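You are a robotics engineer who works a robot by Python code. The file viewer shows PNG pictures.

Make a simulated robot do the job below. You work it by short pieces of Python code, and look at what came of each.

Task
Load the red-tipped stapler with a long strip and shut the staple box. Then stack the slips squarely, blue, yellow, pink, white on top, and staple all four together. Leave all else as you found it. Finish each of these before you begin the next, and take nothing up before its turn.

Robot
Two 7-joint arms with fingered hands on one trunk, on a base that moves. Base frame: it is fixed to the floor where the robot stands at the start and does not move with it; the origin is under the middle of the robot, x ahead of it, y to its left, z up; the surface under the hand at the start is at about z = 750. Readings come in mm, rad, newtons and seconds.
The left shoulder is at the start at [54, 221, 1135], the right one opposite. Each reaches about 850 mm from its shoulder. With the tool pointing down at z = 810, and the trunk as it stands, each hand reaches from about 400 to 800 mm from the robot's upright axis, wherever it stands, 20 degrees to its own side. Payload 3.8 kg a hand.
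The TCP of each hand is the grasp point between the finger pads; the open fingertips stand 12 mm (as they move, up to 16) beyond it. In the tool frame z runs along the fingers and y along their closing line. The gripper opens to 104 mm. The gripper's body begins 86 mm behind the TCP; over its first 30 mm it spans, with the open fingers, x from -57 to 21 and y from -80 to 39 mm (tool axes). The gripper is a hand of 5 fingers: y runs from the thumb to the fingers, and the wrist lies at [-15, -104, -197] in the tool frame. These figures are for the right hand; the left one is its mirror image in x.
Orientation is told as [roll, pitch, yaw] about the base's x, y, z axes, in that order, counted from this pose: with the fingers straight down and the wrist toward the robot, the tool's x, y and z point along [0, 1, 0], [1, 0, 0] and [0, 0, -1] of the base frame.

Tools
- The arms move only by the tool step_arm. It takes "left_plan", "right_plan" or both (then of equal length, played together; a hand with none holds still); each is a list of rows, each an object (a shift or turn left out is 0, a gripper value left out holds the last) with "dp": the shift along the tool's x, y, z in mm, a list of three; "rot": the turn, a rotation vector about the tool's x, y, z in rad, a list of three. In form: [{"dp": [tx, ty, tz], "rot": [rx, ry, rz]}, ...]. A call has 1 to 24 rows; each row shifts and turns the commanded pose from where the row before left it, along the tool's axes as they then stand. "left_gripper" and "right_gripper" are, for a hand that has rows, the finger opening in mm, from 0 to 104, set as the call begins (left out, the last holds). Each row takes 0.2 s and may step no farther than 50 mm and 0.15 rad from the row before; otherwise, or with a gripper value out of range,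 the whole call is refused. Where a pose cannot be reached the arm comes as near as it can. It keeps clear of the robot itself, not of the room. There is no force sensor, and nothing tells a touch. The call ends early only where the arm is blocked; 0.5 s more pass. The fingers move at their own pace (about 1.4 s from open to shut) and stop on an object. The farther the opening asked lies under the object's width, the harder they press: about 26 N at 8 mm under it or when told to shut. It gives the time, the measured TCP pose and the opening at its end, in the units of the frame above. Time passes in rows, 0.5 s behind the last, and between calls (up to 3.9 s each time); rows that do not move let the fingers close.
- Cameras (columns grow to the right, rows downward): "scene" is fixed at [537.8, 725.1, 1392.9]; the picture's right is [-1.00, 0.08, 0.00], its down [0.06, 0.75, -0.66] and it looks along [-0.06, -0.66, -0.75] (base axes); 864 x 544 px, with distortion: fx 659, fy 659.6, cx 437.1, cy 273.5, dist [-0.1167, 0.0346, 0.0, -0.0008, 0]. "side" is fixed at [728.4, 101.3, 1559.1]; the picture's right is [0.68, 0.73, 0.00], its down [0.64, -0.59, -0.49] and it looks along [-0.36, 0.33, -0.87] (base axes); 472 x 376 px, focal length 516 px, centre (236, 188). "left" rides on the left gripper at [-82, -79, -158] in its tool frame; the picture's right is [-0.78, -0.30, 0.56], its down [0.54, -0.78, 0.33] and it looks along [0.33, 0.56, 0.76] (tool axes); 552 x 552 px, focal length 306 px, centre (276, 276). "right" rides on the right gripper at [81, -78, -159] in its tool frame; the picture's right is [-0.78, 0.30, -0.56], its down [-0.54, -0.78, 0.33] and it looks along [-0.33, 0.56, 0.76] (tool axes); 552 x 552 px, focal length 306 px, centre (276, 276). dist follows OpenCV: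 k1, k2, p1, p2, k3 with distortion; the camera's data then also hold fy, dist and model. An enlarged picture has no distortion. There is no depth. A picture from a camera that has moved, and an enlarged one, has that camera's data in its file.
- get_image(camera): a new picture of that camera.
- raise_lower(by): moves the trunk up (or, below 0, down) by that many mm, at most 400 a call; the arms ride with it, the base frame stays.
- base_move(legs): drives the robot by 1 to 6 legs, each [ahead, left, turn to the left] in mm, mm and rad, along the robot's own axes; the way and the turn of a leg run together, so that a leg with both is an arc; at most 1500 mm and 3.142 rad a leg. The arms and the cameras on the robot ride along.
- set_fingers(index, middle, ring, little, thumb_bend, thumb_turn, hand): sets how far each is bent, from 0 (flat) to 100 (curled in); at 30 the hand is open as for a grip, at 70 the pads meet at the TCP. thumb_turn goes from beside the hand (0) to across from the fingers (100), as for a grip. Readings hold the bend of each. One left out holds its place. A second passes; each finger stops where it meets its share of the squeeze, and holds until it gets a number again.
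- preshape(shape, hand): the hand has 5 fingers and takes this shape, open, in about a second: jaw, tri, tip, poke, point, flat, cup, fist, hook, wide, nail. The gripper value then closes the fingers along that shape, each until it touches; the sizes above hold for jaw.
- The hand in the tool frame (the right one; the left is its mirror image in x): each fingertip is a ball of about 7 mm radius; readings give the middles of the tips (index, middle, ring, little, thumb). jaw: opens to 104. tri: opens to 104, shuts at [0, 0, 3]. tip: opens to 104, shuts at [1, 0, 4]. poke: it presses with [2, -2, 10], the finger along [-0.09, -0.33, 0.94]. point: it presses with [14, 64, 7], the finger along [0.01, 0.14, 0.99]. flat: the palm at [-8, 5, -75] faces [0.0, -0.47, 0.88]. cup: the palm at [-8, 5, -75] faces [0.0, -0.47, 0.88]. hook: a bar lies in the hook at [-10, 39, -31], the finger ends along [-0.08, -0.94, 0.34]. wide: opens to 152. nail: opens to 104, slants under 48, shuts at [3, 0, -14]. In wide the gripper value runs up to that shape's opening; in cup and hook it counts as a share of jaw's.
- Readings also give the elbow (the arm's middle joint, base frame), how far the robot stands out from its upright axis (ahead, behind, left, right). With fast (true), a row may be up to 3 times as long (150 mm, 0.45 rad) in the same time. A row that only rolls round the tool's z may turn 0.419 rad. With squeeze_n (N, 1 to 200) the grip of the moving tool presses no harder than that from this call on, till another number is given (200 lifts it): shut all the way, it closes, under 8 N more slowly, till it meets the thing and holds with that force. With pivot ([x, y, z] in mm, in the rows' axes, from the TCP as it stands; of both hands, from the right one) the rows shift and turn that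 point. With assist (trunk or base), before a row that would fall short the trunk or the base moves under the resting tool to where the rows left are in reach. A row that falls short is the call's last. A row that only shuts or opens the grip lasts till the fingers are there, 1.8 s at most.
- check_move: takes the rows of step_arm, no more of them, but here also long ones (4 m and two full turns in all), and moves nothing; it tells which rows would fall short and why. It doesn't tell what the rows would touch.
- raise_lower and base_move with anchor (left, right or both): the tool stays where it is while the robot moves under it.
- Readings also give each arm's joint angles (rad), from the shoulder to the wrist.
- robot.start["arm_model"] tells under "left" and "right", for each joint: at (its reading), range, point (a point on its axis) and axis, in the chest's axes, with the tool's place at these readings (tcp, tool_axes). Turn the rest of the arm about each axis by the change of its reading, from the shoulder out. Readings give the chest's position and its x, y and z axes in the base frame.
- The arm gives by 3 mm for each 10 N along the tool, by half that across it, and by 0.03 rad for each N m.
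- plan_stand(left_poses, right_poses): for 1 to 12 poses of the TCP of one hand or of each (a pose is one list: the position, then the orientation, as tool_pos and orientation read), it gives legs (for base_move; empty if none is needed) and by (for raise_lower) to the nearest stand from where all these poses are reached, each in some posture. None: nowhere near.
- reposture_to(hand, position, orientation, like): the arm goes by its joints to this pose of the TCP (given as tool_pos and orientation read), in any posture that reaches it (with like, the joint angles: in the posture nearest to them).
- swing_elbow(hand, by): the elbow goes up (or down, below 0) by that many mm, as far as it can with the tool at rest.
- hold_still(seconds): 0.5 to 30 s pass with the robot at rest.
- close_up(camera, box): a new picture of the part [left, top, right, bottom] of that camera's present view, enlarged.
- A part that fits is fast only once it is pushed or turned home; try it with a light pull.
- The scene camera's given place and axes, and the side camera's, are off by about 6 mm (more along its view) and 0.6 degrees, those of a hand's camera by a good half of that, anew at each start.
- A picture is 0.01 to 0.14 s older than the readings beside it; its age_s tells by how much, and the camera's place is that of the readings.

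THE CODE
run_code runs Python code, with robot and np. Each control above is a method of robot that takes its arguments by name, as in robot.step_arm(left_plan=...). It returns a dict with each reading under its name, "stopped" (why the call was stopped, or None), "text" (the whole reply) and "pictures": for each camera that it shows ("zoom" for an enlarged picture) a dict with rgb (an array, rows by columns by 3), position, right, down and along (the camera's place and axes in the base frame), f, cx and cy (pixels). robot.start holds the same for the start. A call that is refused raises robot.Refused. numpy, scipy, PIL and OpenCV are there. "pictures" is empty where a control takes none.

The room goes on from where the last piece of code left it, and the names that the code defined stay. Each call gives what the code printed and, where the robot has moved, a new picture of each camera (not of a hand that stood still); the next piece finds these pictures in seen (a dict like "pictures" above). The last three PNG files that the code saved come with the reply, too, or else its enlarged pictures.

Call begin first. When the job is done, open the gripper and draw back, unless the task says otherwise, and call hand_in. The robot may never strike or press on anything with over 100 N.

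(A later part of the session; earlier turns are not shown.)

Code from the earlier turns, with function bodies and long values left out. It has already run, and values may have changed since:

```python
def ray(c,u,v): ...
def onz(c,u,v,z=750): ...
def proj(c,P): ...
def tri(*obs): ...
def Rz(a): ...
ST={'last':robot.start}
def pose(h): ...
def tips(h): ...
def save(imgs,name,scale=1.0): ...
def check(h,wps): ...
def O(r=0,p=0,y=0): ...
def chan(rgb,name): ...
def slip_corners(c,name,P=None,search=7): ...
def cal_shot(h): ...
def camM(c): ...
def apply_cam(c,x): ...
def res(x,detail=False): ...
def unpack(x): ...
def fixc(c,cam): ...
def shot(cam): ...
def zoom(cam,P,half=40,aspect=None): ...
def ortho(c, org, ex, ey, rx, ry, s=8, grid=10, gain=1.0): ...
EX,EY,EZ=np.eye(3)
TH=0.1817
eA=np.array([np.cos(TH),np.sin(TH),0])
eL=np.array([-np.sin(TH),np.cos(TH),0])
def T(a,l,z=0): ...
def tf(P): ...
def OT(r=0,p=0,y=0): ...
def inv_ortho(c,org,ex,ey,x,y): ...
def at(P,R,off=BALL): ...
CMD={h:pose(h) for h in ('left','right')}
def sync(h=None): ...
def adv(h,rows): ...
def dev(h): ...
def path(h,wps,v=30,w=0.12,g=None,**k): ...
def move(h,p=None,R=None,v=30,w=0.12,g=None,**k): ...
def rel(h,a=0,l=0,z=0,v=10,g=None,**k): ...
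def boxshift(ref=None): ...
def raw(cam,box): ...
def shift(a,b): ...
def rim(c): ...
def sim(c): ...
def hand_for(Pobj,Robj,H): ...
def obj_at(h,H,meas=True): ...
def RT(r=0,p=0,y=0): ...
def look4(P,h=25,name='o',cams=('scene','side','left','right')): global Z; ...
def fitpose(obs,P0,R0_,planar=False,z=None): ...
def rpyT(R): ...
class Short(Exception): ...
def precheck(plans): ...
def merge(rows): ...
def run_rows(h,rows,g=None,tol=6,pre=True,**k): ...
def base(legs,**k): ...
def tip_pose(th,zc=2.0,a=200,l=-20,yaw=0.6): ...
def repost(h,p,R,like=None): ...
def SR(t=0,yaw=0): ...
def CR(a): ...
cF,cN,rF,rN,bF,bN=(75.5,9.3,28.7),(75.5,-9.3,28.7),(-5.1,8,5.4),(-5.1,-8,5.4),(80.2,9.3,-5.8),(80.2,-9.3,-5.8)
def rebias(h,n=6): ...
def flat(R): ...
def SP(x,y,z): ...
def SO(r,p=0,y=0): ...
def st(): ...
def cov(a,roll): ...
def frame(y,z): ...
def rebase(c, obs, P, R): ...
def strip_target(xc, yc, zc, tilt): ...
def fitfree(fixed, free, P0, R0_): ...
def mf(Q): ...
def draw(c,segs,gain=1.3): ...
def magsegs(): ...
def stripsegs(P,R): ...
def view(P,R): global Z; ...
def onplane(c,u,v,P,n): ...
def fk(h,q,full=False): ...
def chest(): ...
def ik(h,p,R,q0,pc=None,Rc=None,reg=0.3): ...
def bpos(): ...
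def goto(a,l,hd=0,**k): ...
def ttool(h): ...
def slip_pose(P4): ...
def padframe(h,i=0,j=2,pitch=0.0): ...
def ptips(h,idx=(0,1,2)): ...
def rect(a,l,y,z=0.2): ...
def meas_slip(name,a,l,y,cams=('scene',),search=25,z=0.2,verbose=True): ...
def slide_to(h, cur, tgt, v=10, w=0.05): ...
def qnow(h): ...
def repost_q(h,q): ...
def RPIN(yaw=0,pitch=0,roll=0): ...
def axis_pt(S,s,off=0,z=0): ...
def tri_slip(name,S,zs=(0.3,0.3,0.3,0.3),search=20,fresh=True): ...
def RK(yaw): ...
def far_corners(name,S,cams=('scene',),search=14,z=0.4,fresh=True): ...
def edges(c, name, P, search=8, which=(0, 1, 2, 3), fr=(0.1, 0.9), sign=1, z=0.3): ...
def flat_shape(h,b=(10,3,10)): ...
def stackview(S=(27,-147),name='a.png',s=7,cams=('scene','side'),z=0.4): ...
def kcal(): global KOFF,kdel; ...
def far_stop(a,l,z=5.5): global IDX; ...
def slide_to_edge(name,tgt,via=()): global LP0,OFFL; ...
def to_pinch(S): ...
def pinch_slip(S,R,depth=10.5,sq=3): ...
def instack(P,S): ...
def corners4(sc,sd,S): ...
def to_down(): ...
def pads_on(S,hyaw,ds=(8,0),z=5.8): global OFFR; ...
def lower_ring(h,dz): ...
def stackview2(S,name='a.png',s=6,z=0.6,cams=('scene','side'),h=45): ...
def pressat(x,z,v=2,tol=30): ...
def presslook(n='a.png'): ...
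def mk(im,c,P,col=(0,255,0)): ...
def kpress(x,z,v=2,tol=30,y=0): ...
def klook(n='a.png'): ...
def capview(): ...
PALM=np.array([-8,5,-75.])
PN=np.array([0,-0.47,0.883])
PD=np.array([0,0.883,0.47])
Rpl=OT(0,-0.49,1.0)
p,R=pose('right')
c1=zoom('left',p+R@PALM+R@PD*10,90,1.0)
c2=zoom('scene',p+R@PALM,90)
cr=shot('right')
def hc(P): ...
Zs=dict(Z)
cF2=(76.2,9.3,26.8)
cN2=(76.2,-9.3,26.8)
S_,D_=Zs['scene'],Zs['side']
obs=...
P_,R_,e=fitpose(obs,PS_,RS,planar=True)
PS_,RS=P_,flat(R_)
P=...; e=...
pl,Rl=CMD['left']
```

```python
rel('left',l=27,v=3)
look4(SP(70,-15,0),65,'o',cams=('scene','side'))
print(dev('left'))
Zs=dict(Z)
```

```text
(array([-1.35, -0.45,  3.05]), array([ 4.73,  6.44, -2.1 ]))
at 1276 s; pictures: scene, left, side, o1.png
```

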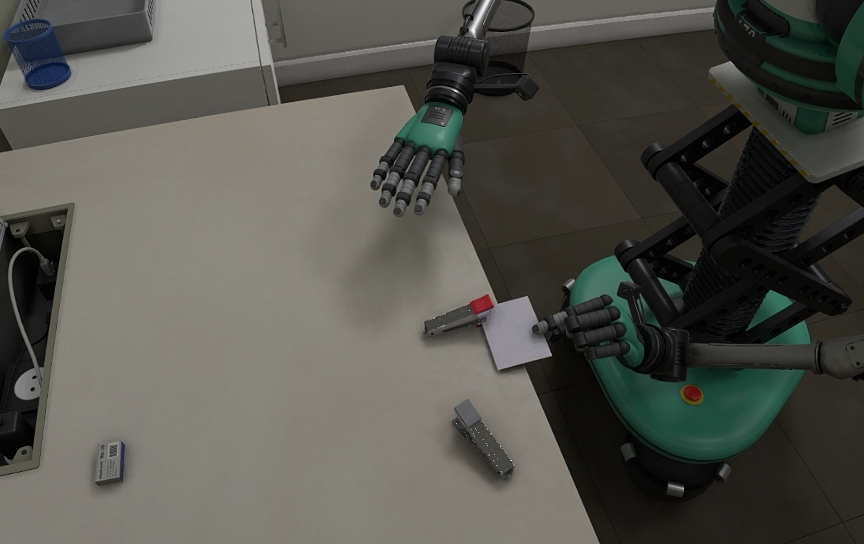

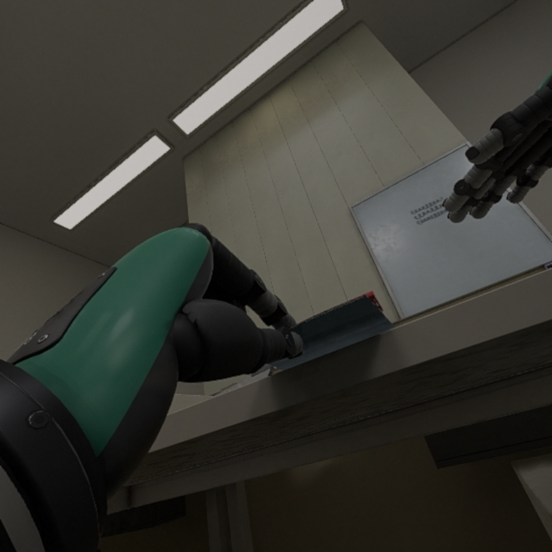

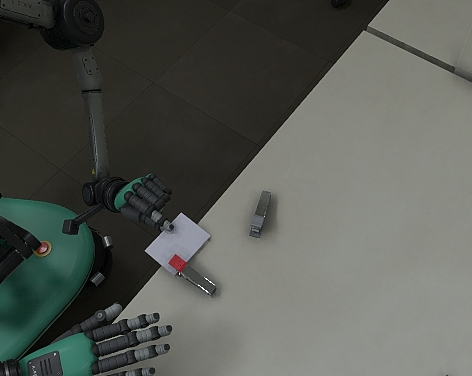

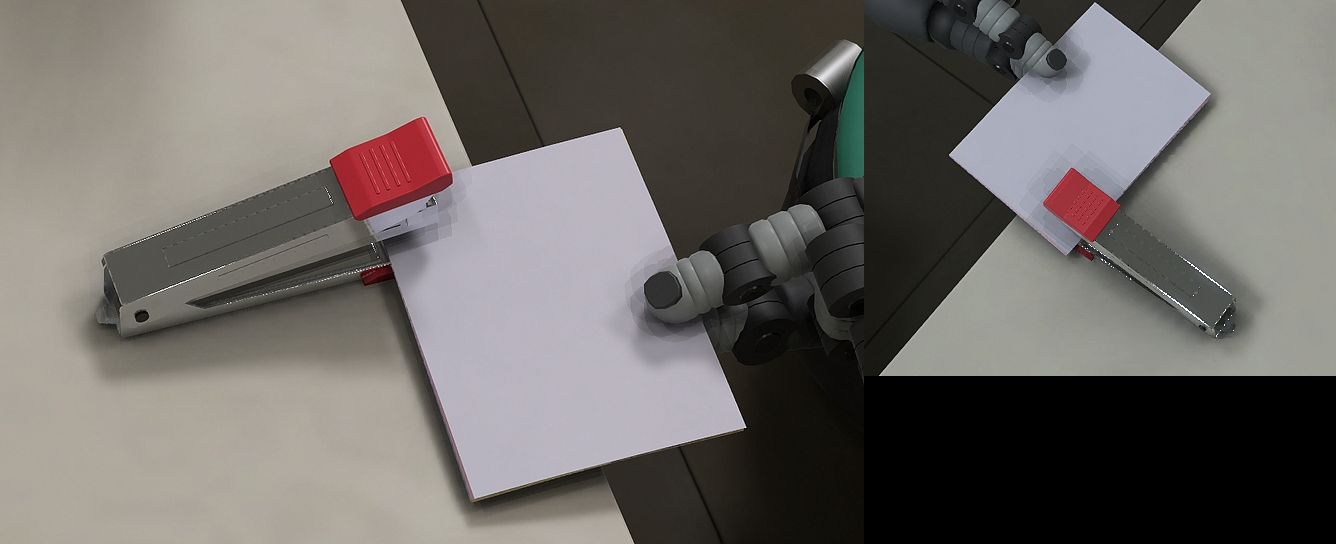

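```python
P,e=tri((Zs['side'],1069-864,254),(Zs['scene'],364,198)) if False else (onz(Zs['side'],1069-864,254,T(0,0,7.5)[2]),0)
print('farR',tf(P).round(1))
rel('left',a=3,z=-1.5,v=1.5)
PC=PALM+PD*5+np.array([5,0,0])   # contact at x=-3, d=+5
Rpl=OT(0,-0.49-0.05,0.8)
LIP=SP(76,0,27)
wp=[(at(LIP+EZ*70,Rpl,PC),Rpl),(at(LIP+EZ*35,Rpl,PC),Rpl),(at(LIP-EZ*42,Rpl,PC),Rpl)]
print(check('right',wp))
move('right',wp[0][0],Rpl,v=20,w=0.06)
p,R=pose('right');print('cam',tf(p+R@np.array([81,-78,-159])))
```

```text
farR [ 31.  -75.4   7.5]
every row is in reach
right fingertips at the last pose, as now bent (base frame): [[471.0, 328.0, 747.0], [495.0, 324.0, 748.0], [509.0, 305.0, 747.0], [513.0, 271.0, 746.0], [421.0, 305.0, 746.0]]
cam [-125.94  -87.74  135.03]
at 1279 s; pictures: scene, right, left, side
```

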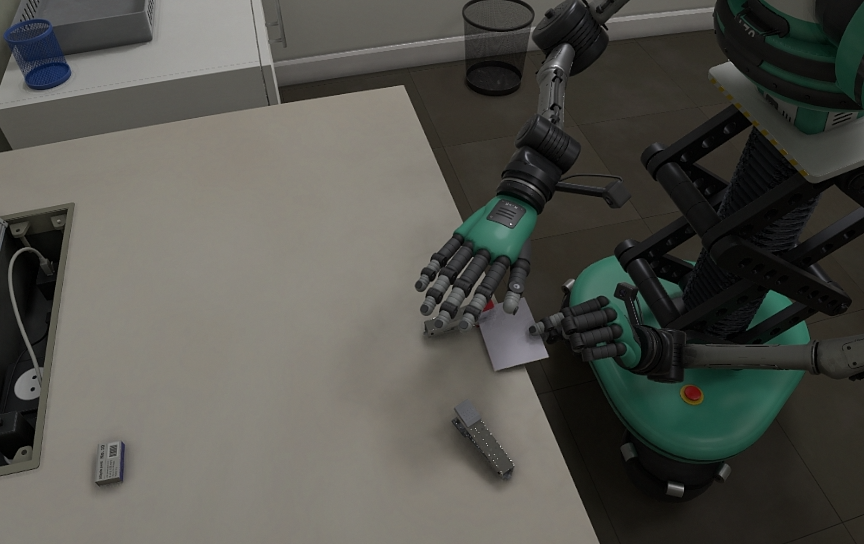

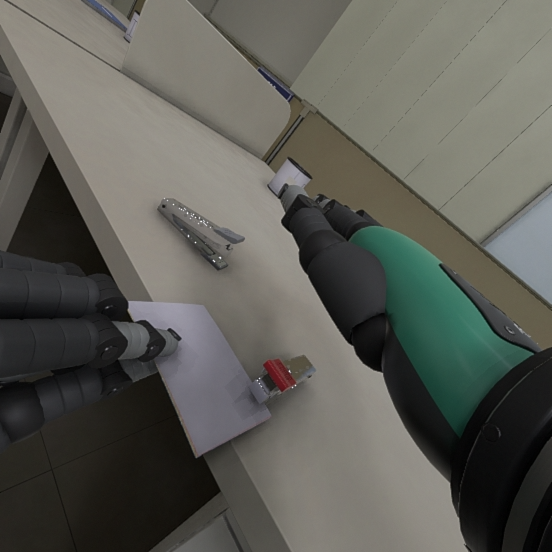

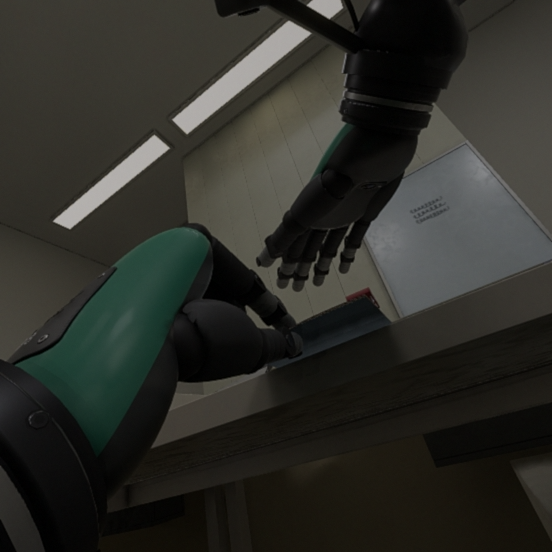

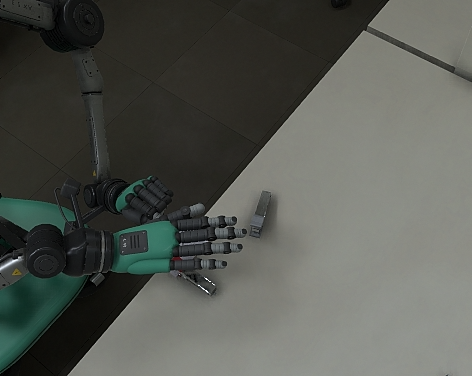

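```python
move('right',at(LIP+EZ*35,Rpl,PC),Rpl,v=8)
move('right',at(LIP+EZ*10,Rpl,PC),Rpl,v=4)
def pstat():
    p,R=pose('right');d,a=dev('right')
    print('palm',(RS.T@(p+R@PC-PS_)).round(1),'dev',d.round(1),'rot',a.round(0),'bend',ST['last']['right_bend'],'tipz',(np.array(tips('right'))[:,2]-T(0,0,0)[2]).round(0),'left',dev('left')[0].round(1))
pstat()
look4(SP(76,0,18),50,'o')
```

```text
palm [74.9 -0.7 36.3] dev [ 1.2  0.7 -0.6] rot [ 2. -1. -6.] bend [0.0, 0.0, 0.0, 1.0, 71.0, 0.0] tipz [48. 51. 50. 48. 48.] left [0.7 0.4 2.4]
at 1283 s; pictures: scene, right, side, o1.png, o2.png
```

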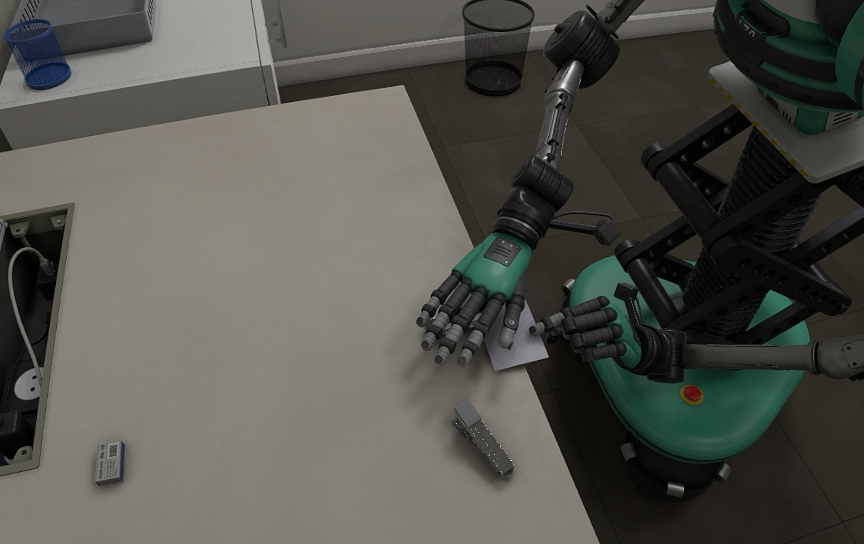

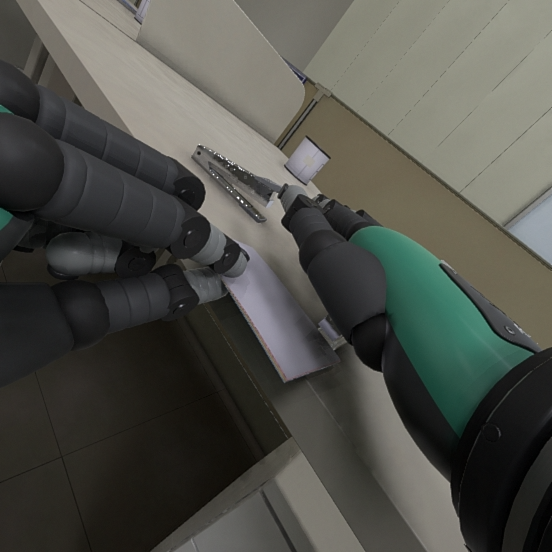

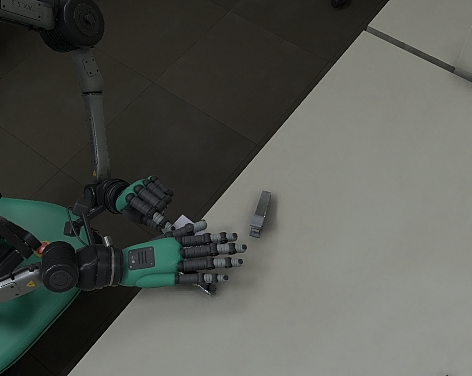

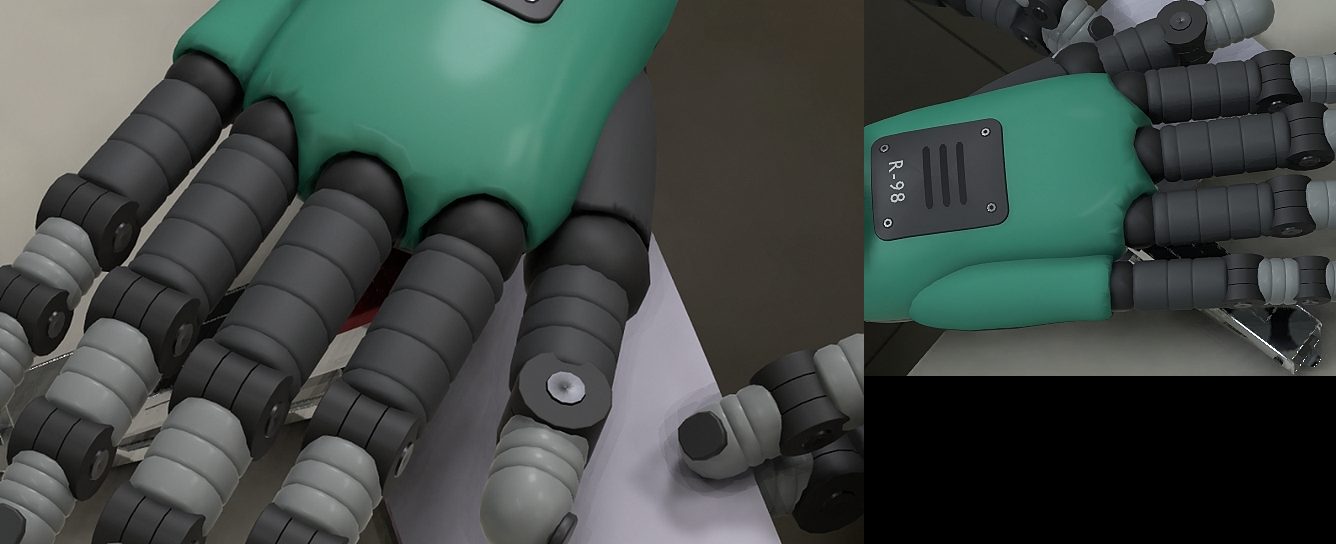

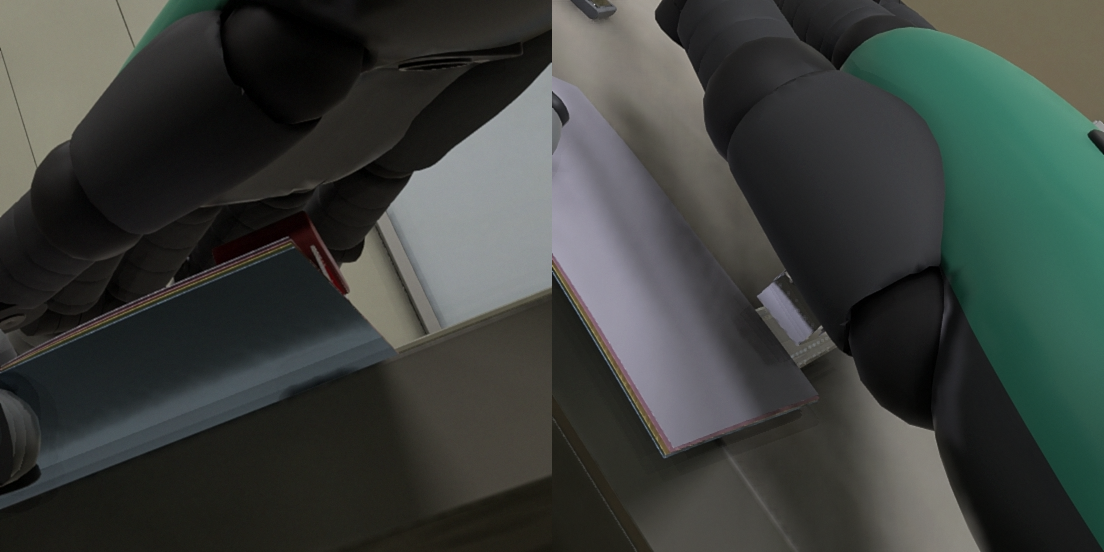

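```python
def ppress(x,z,y=0,v=1.5,dd=0,pit=-0.54,tol=32):
    R_=OT(0,pit,0.8)
    dist=R_@PD;dist[2]=0;dist/=np.linalg.norm(dist)
    move('right',at(SP(x,y,z)+dist*dd,R_,PC),R_,v=v,w=0.02,tol=tol)
    print('cmd',(x,y,z,dd),end=' ');pstat()
def plook(n='a.png'):
    c1=zoom('left',SP(76,0,14),26,1.0);c2=zoom('right',SP(78,0,6),30,1.0)
    save([np.clip((c1['rgb']/255.)**0.6*330,0,255),np.clip(c2['rgb']*1.4,0,255)],n)
ppress(76,29,v=2);plook('a.png')
ppress(77,24);plook('b.png')
ppress(78,19);plook('c.png')
```

```text
cmd (76, 0, 29, 0) palm [76.  -1.7 27.8] dev [ 0.1  1.8 -1.1] rot [ 2. -1. -6.] bend [0.0, 0.0, 0.0, 1.0, 71.0, 0.0] tipz [39. 42. 41. 40. 40.] left [0.7 0.4 2.4]
cmd (77, 0, 24, 0) palm [75.8 -0.8 22.3] dev [ 1.3  0.8 -1.6] rot [ 2. -1. -6.] bend [0.0, 0.0, 0.0, 1.0, 71.0, 0.0] tipz [34. 37. 36. 34. 34.] left [0.6 0.3 2.4]
cmd (78, 0, 19, 0) palm [77.5 -1.7 17.1] dev [ 0.7  1.8 -1.8] rot [ 2. -1. -6.] bend [0.0, 0.0, 0.0, 1.0, 71.0, 0.0] tipz [29. 31. 30. 29. 29.] left [0.5 0.3 2.5]
at 1287 s; pictures: scene, right, side, a.png, b.png, c.png
```

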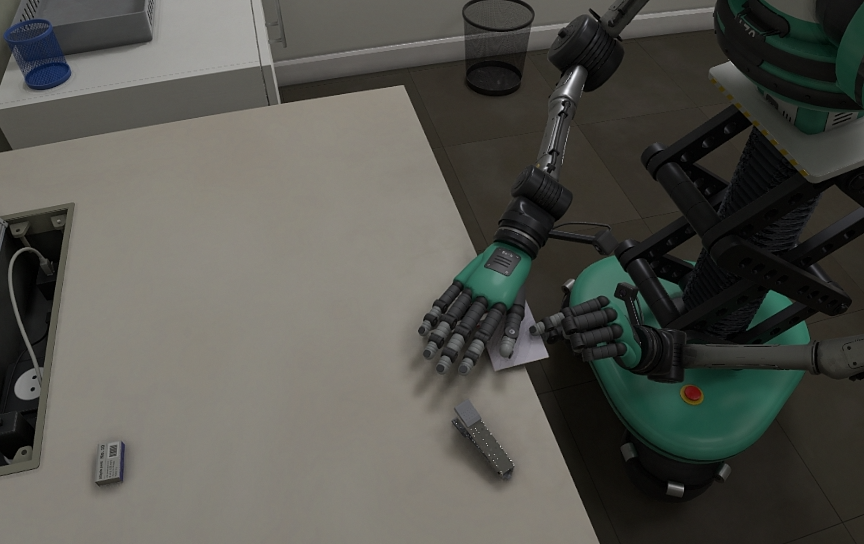

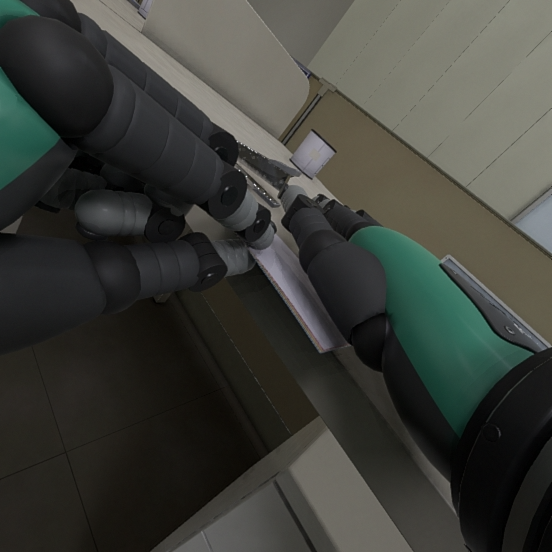

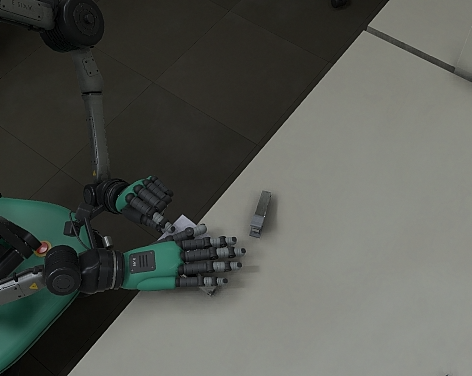

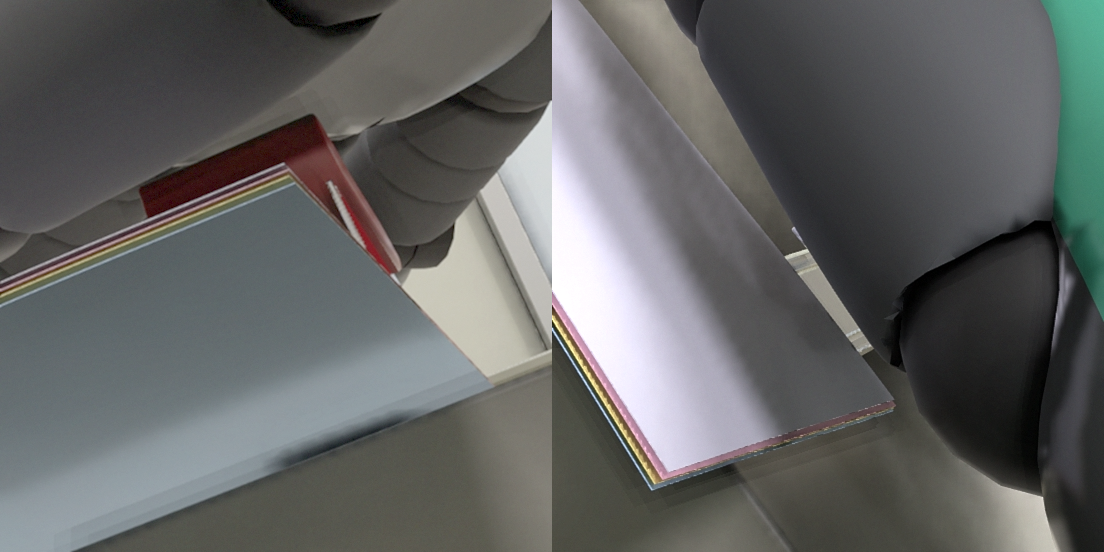

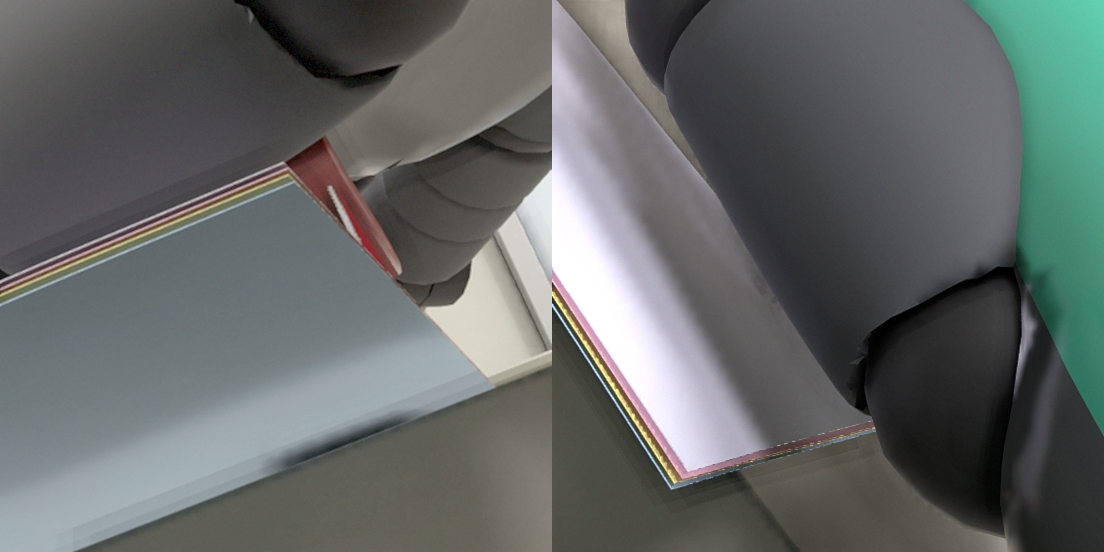

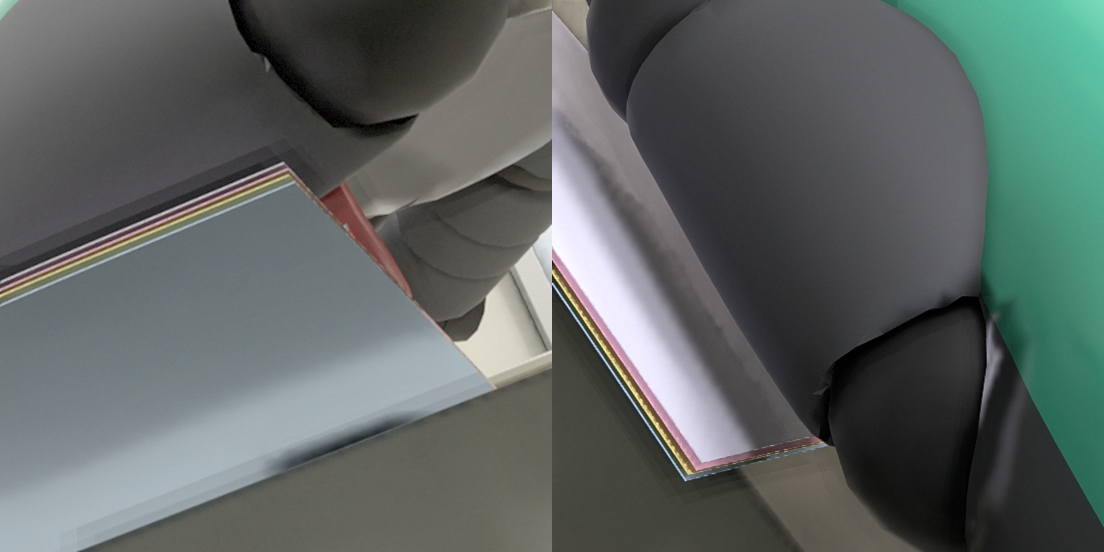

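```python
rel('left',z=-4,v=1.5)
ppress(78.5,15,y=0.5);plook('a.png')
ppress(79,9,y=0.5,dd=-1);plook('b.png')
c=zoom('scene',SP(40,0,0),60);save([np.clip(c['rgb']*1.4,0,255)],'c.png')
```

```text
cmd (78.5, 0.5, 15, 0) palm [77.6 -1.  14.9] dev [ 1.1  1.4 -0.1] rot [ 0. -1. -7.] bend [0.0, 0.0, 0.0, 1.0, 71.0, 0.0] tipz [26. 29. 28. 27. 27.] left [-1.2 -0.4  2.3]
cmd (79, 0.5, 9, -1) palm [78.9 -1.  11.3] dev [1.  2.2 2.3] rot [ 0. -1. -5.] bend [0.0, 0.0, 0.0, 1.0, 71.0, 0.0] tipz [23. 25. 24. 23. 23.] left [-1.3 -0.6  2.3]
at 1290 s; pictures: scene, right, left, side, a.png, b.png, c.png
```

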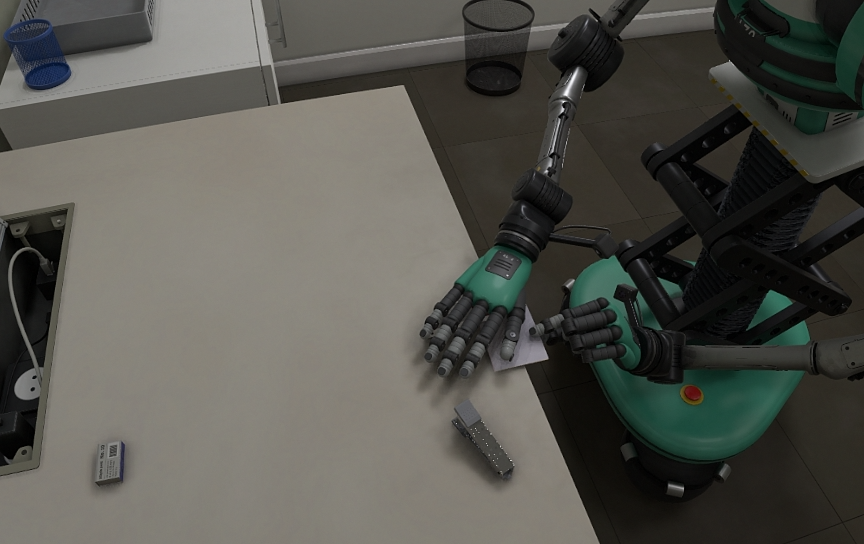

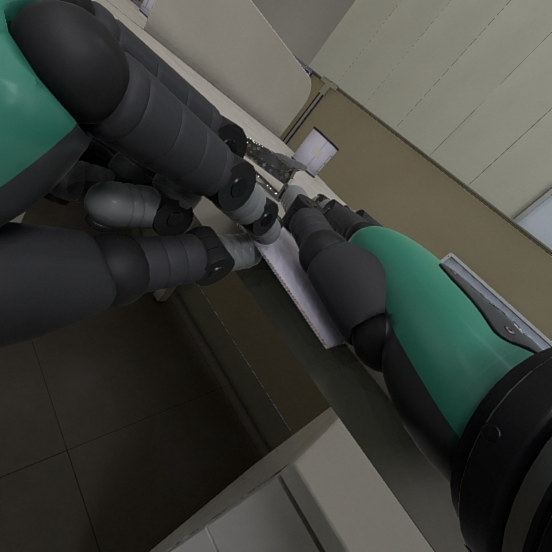

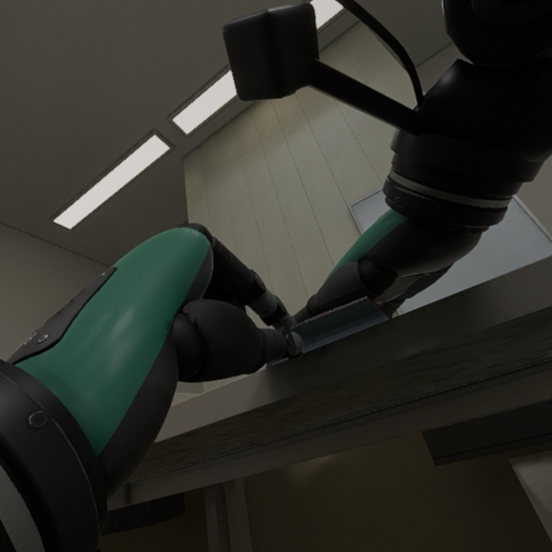

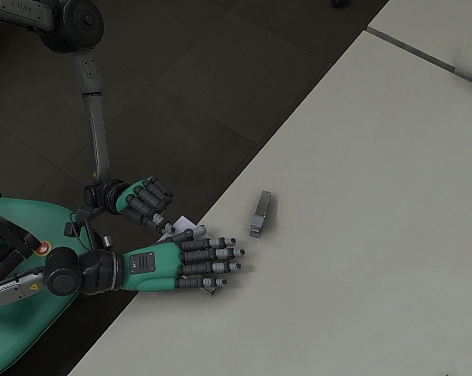

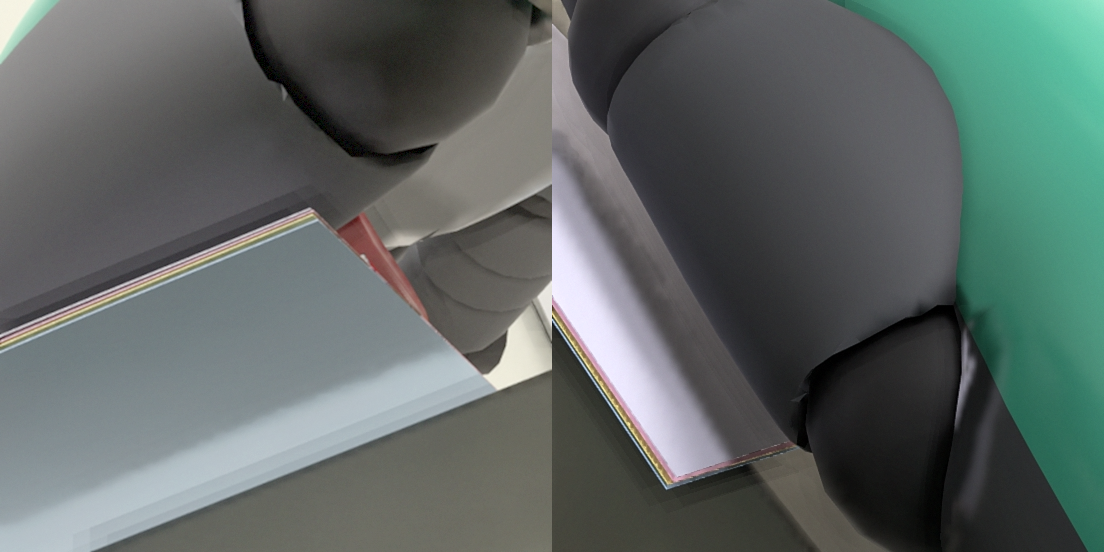

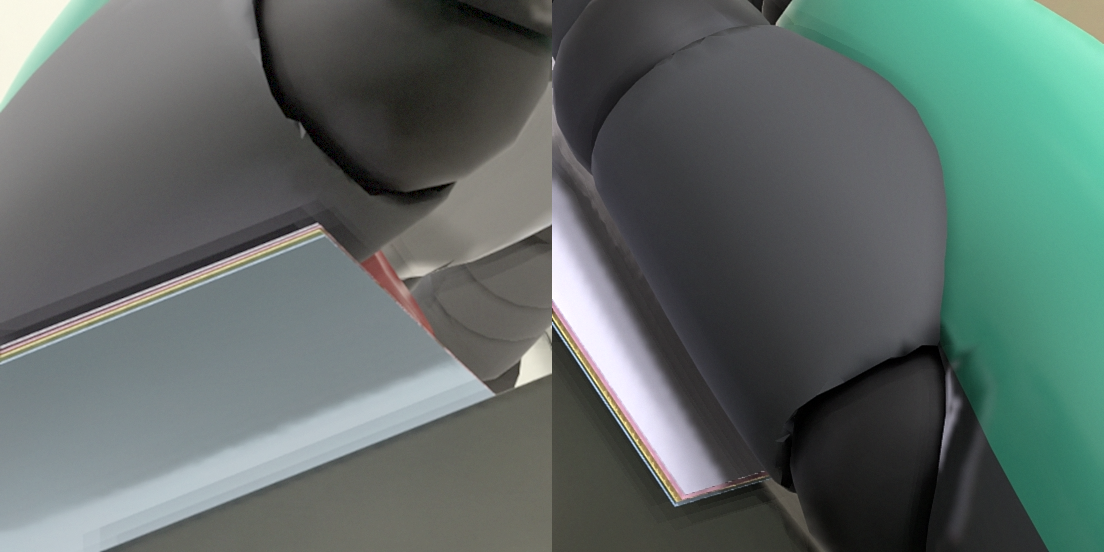

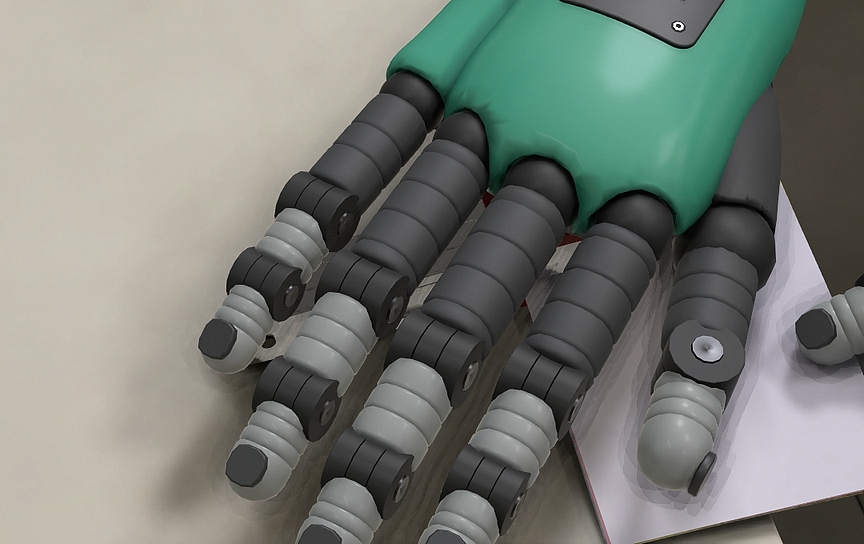

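```python
ppress(79,4,y=0.5,dd=-1.5);plook('a.png')
ppress(79,-1,y=0.5,dd=-2);plook('b.png')
```

```text
right off by [0.16 2.32 5.48] [-2.03  0.78 -6.21]
cmd (79, 0.5, 4, -1.5) palm [79.9 -1.   9.5] dev [0.2 2.3 5.5] rot [-2.  1. -6.] bend [0.0, 0.0, 0.0, 1.0, 71.0, 0.0] tipz [21. 23. 22. 21. 21.] left [-1.5 -0.7  2.5]
right off by [1.19 2.56 9.78] [ 0.12 -1.31 -3.21]
cmd (79, 0.5, -1, -2) palm [79.3 -0.7  8.8] dev [1.2 2.6 9.8] rot [ 0. -1. -3.] bend [0.0, 0.0, 0.0, 1.0, 71.0, 0.0] tipz [20. 23. 22. 20. 21.] left [-1.4 -0.3  3.6]
at 1292 s; pictures: scene, side, a.png, b.png
```

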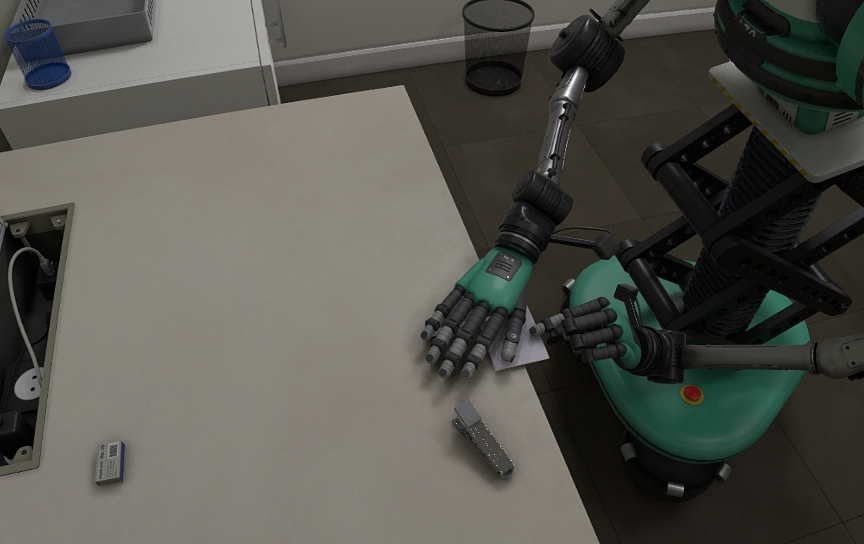

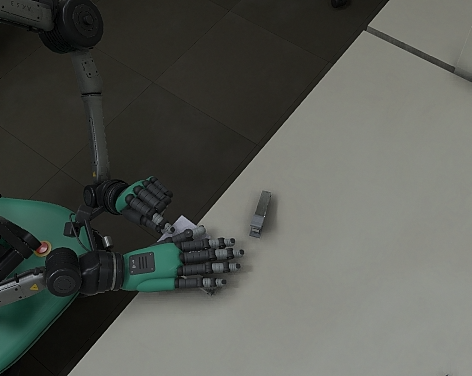

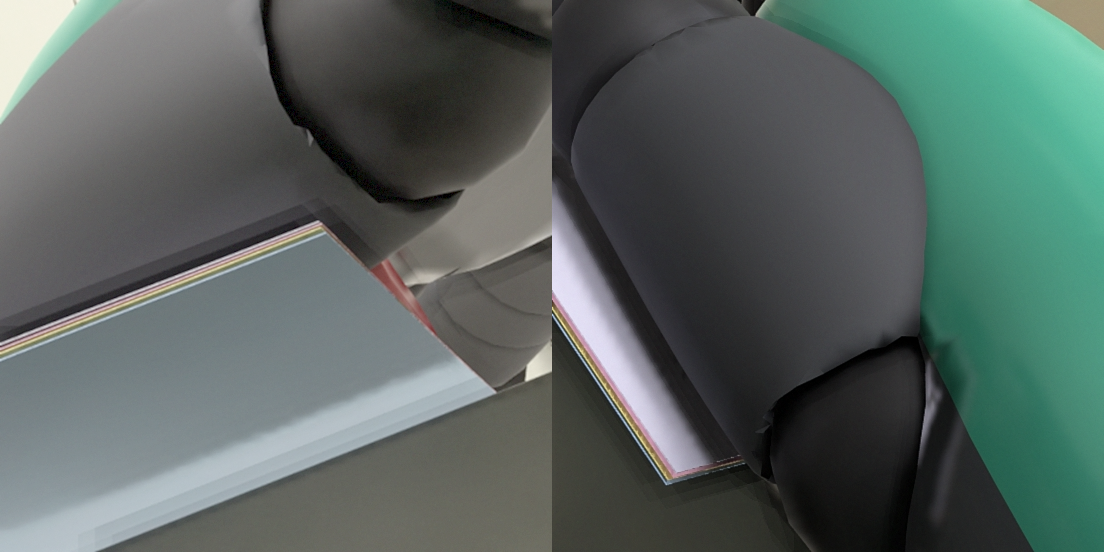

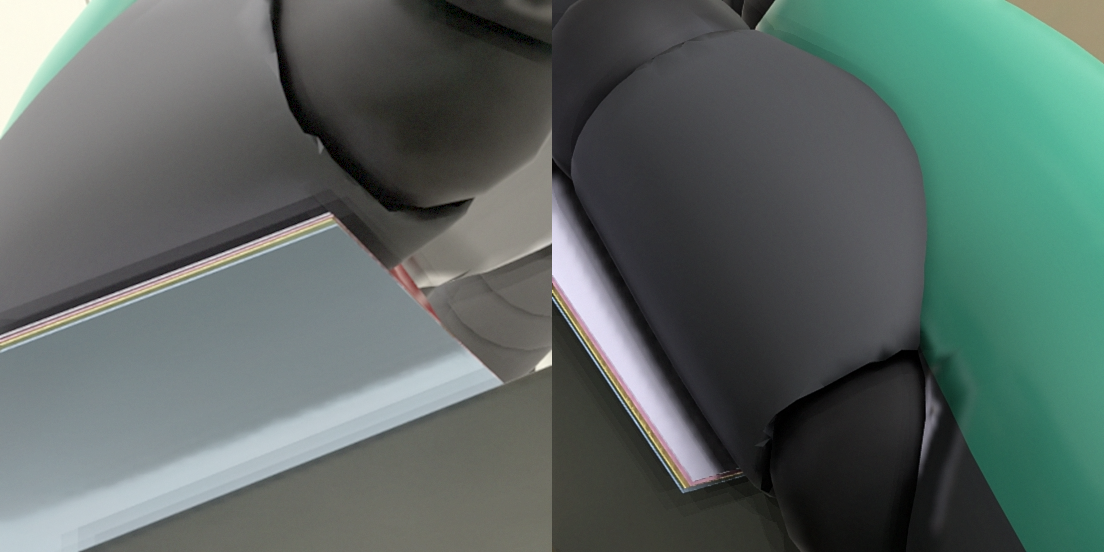

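```python
ppress(79,-5,y=0.5,dd=-2);plook('a.png')
ppress(79,-9,y=0.5,dd=-2);plook('b.png')
c=zoom('scene',SP(40,0,0),60);save([np.clip(c['rgb']*1.4,0,255)],'c.png')
```

```text
right off by [ 0.43  2.8  13.08] [ 1.43 -1.39 -0.7 ]
cmd (79, 0.5, -5, -2) palm [80.  -0.8  8. ] dev [ 0.4  2.8 13.1] rot [ 1. -1. -1.] bend [0.0, 0.0, 0.0, 1.0, 71.0, 0.0] tipz [20. 22. 21. 20. 20.] left [-1.7 -0.4  4. ]
right off by [-0.17  3.42 15.68] [ 0.84 -2.01  0.79]
cmd (79, 0.5, -9, -2) palm [80.6 -1.5  6.6] dev [-0.2  3.4 15.7] rot [ 1. -2.  1.] bend [0.0, 0.0, 0.0, 1.0, 71.0, 0.0] tipz [18. 21. 20. 18. 19.] left [-1.9 -0.4  4.1]
at 1294 s; pictures: scene, side, a.png, b.png, c.png
```

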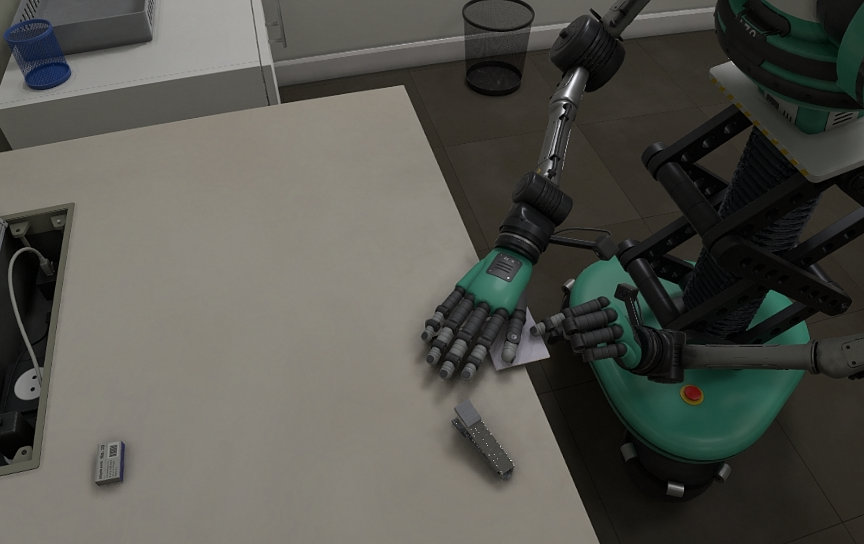

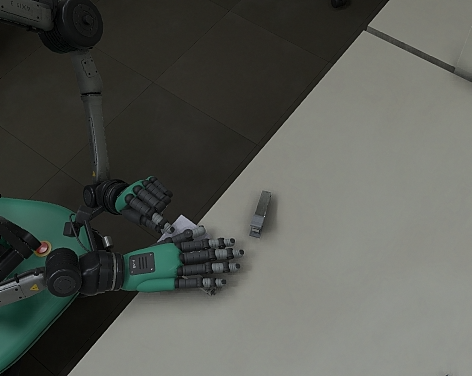

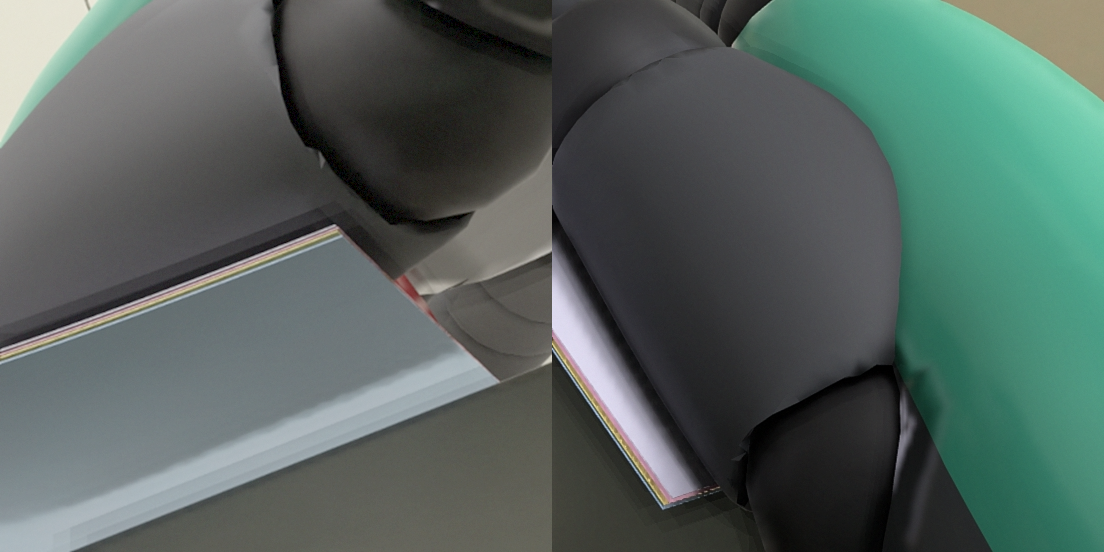

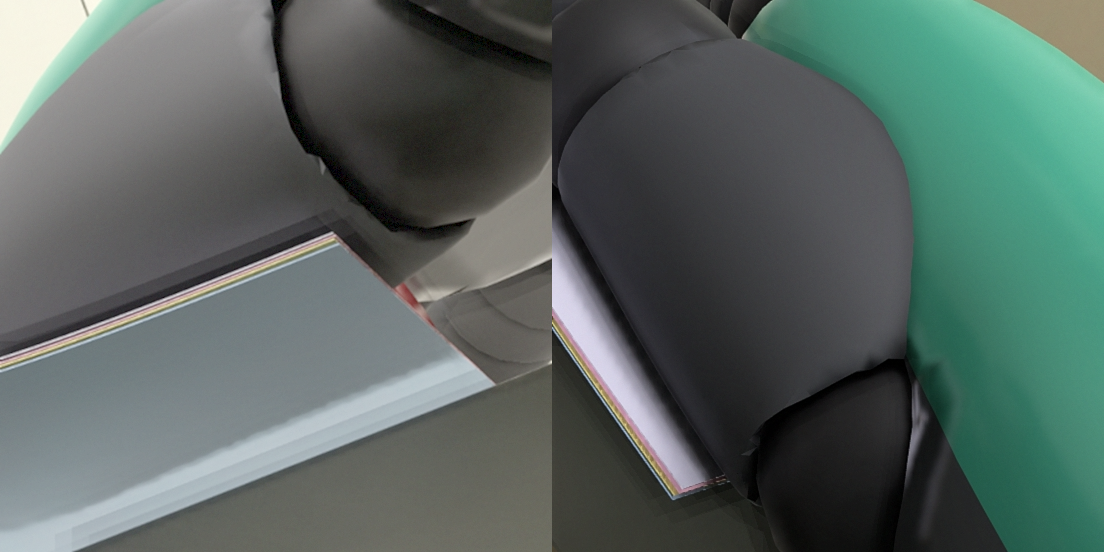

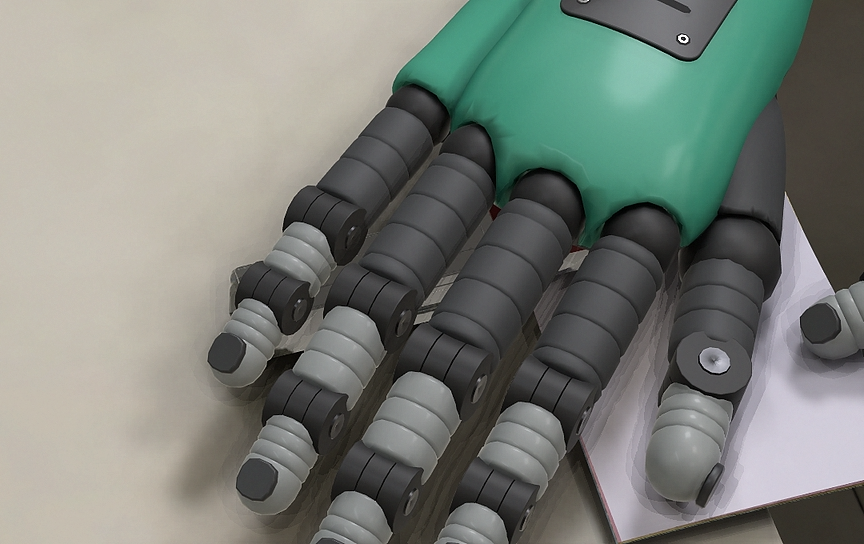

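```python
look4(SP(10,0,0),30,'o',cams=('scene','side'))
for c in Z:
    print(c,{n:proj(Z[c],SP(*x)).round(0).tolist() for n,x in dict(rF=rF,rN=rN,pinN=(0,-8.6,0),pinF=(0,8.6,0),bN=(-4.5,-8.6,-7.2),bF=(-4.5,8.6,-7.2)).items()})
```

```text
scene {'rF': [275.0, 218.0], 'rN': [316.0, 331.0], 'pinN': [363.0, 354.0], 'pinF': [319.0, 233.0], 'bN': [324.0, 402.0], 'bF': [280.0, 282.0]}
side {'rF': [271.0, 255.0], 'rN': [321.0, 189.0], 'pinN': [302.0, 181.0], 'pinF': [249.0, 252.0], 'bN': [322.0, 206.0], 'bF': [270.0, 277.0]}
at 1294 s; pictures: o1.png
```

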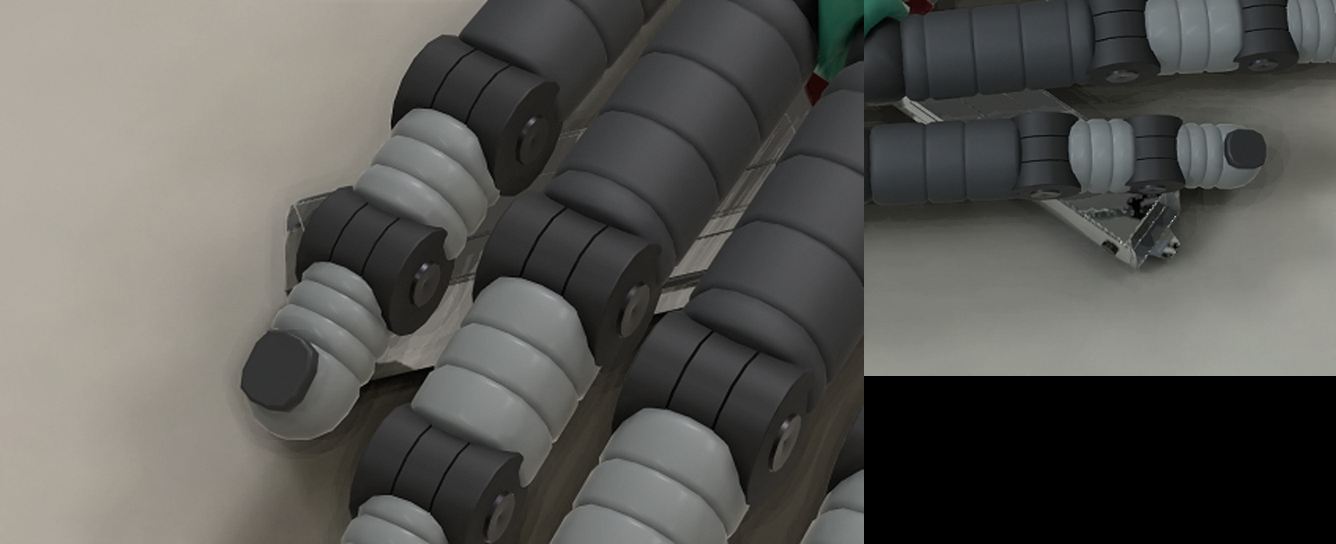

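```python
ppress(78.5,-11,y=0.5,dd=-2)
ppress(78.5,-13,y=0.5,dd=-2);plook('a.png')
```

```text
right off by [-0.57  3.38 17.18] [-3.83 -1.07 -0.75]
cmd (78.5, 0.5, -11, -2) palm [80.5 -1.8  6.3] dev [-0.6  3.4 17.2] rot [-4. -1. -1.] bend [0.0, 0.0, 0.0, 0.0, 71.0, 0.0] tipz [17. 20. 19. 19. 18.] left [-1.6 -0.4  3.8]
right off by [-1.52  3.76 18.38] [-2.73 -5.71  2.7 ]
cmd (78.5, 0.5, -13, -2) palm [81.7 -2.1  5.3] dev [-1.5  3.8 18.4] rot [-3. -6.  3.] bend [0.0, 0.0, 0.0, 0.0, 71.0, 0.0] tipz [17. 20. 19. 18. 17.] left [-1.7 -0.6  4.1]
at 1295 s; pictures: scene, side, a.png
```

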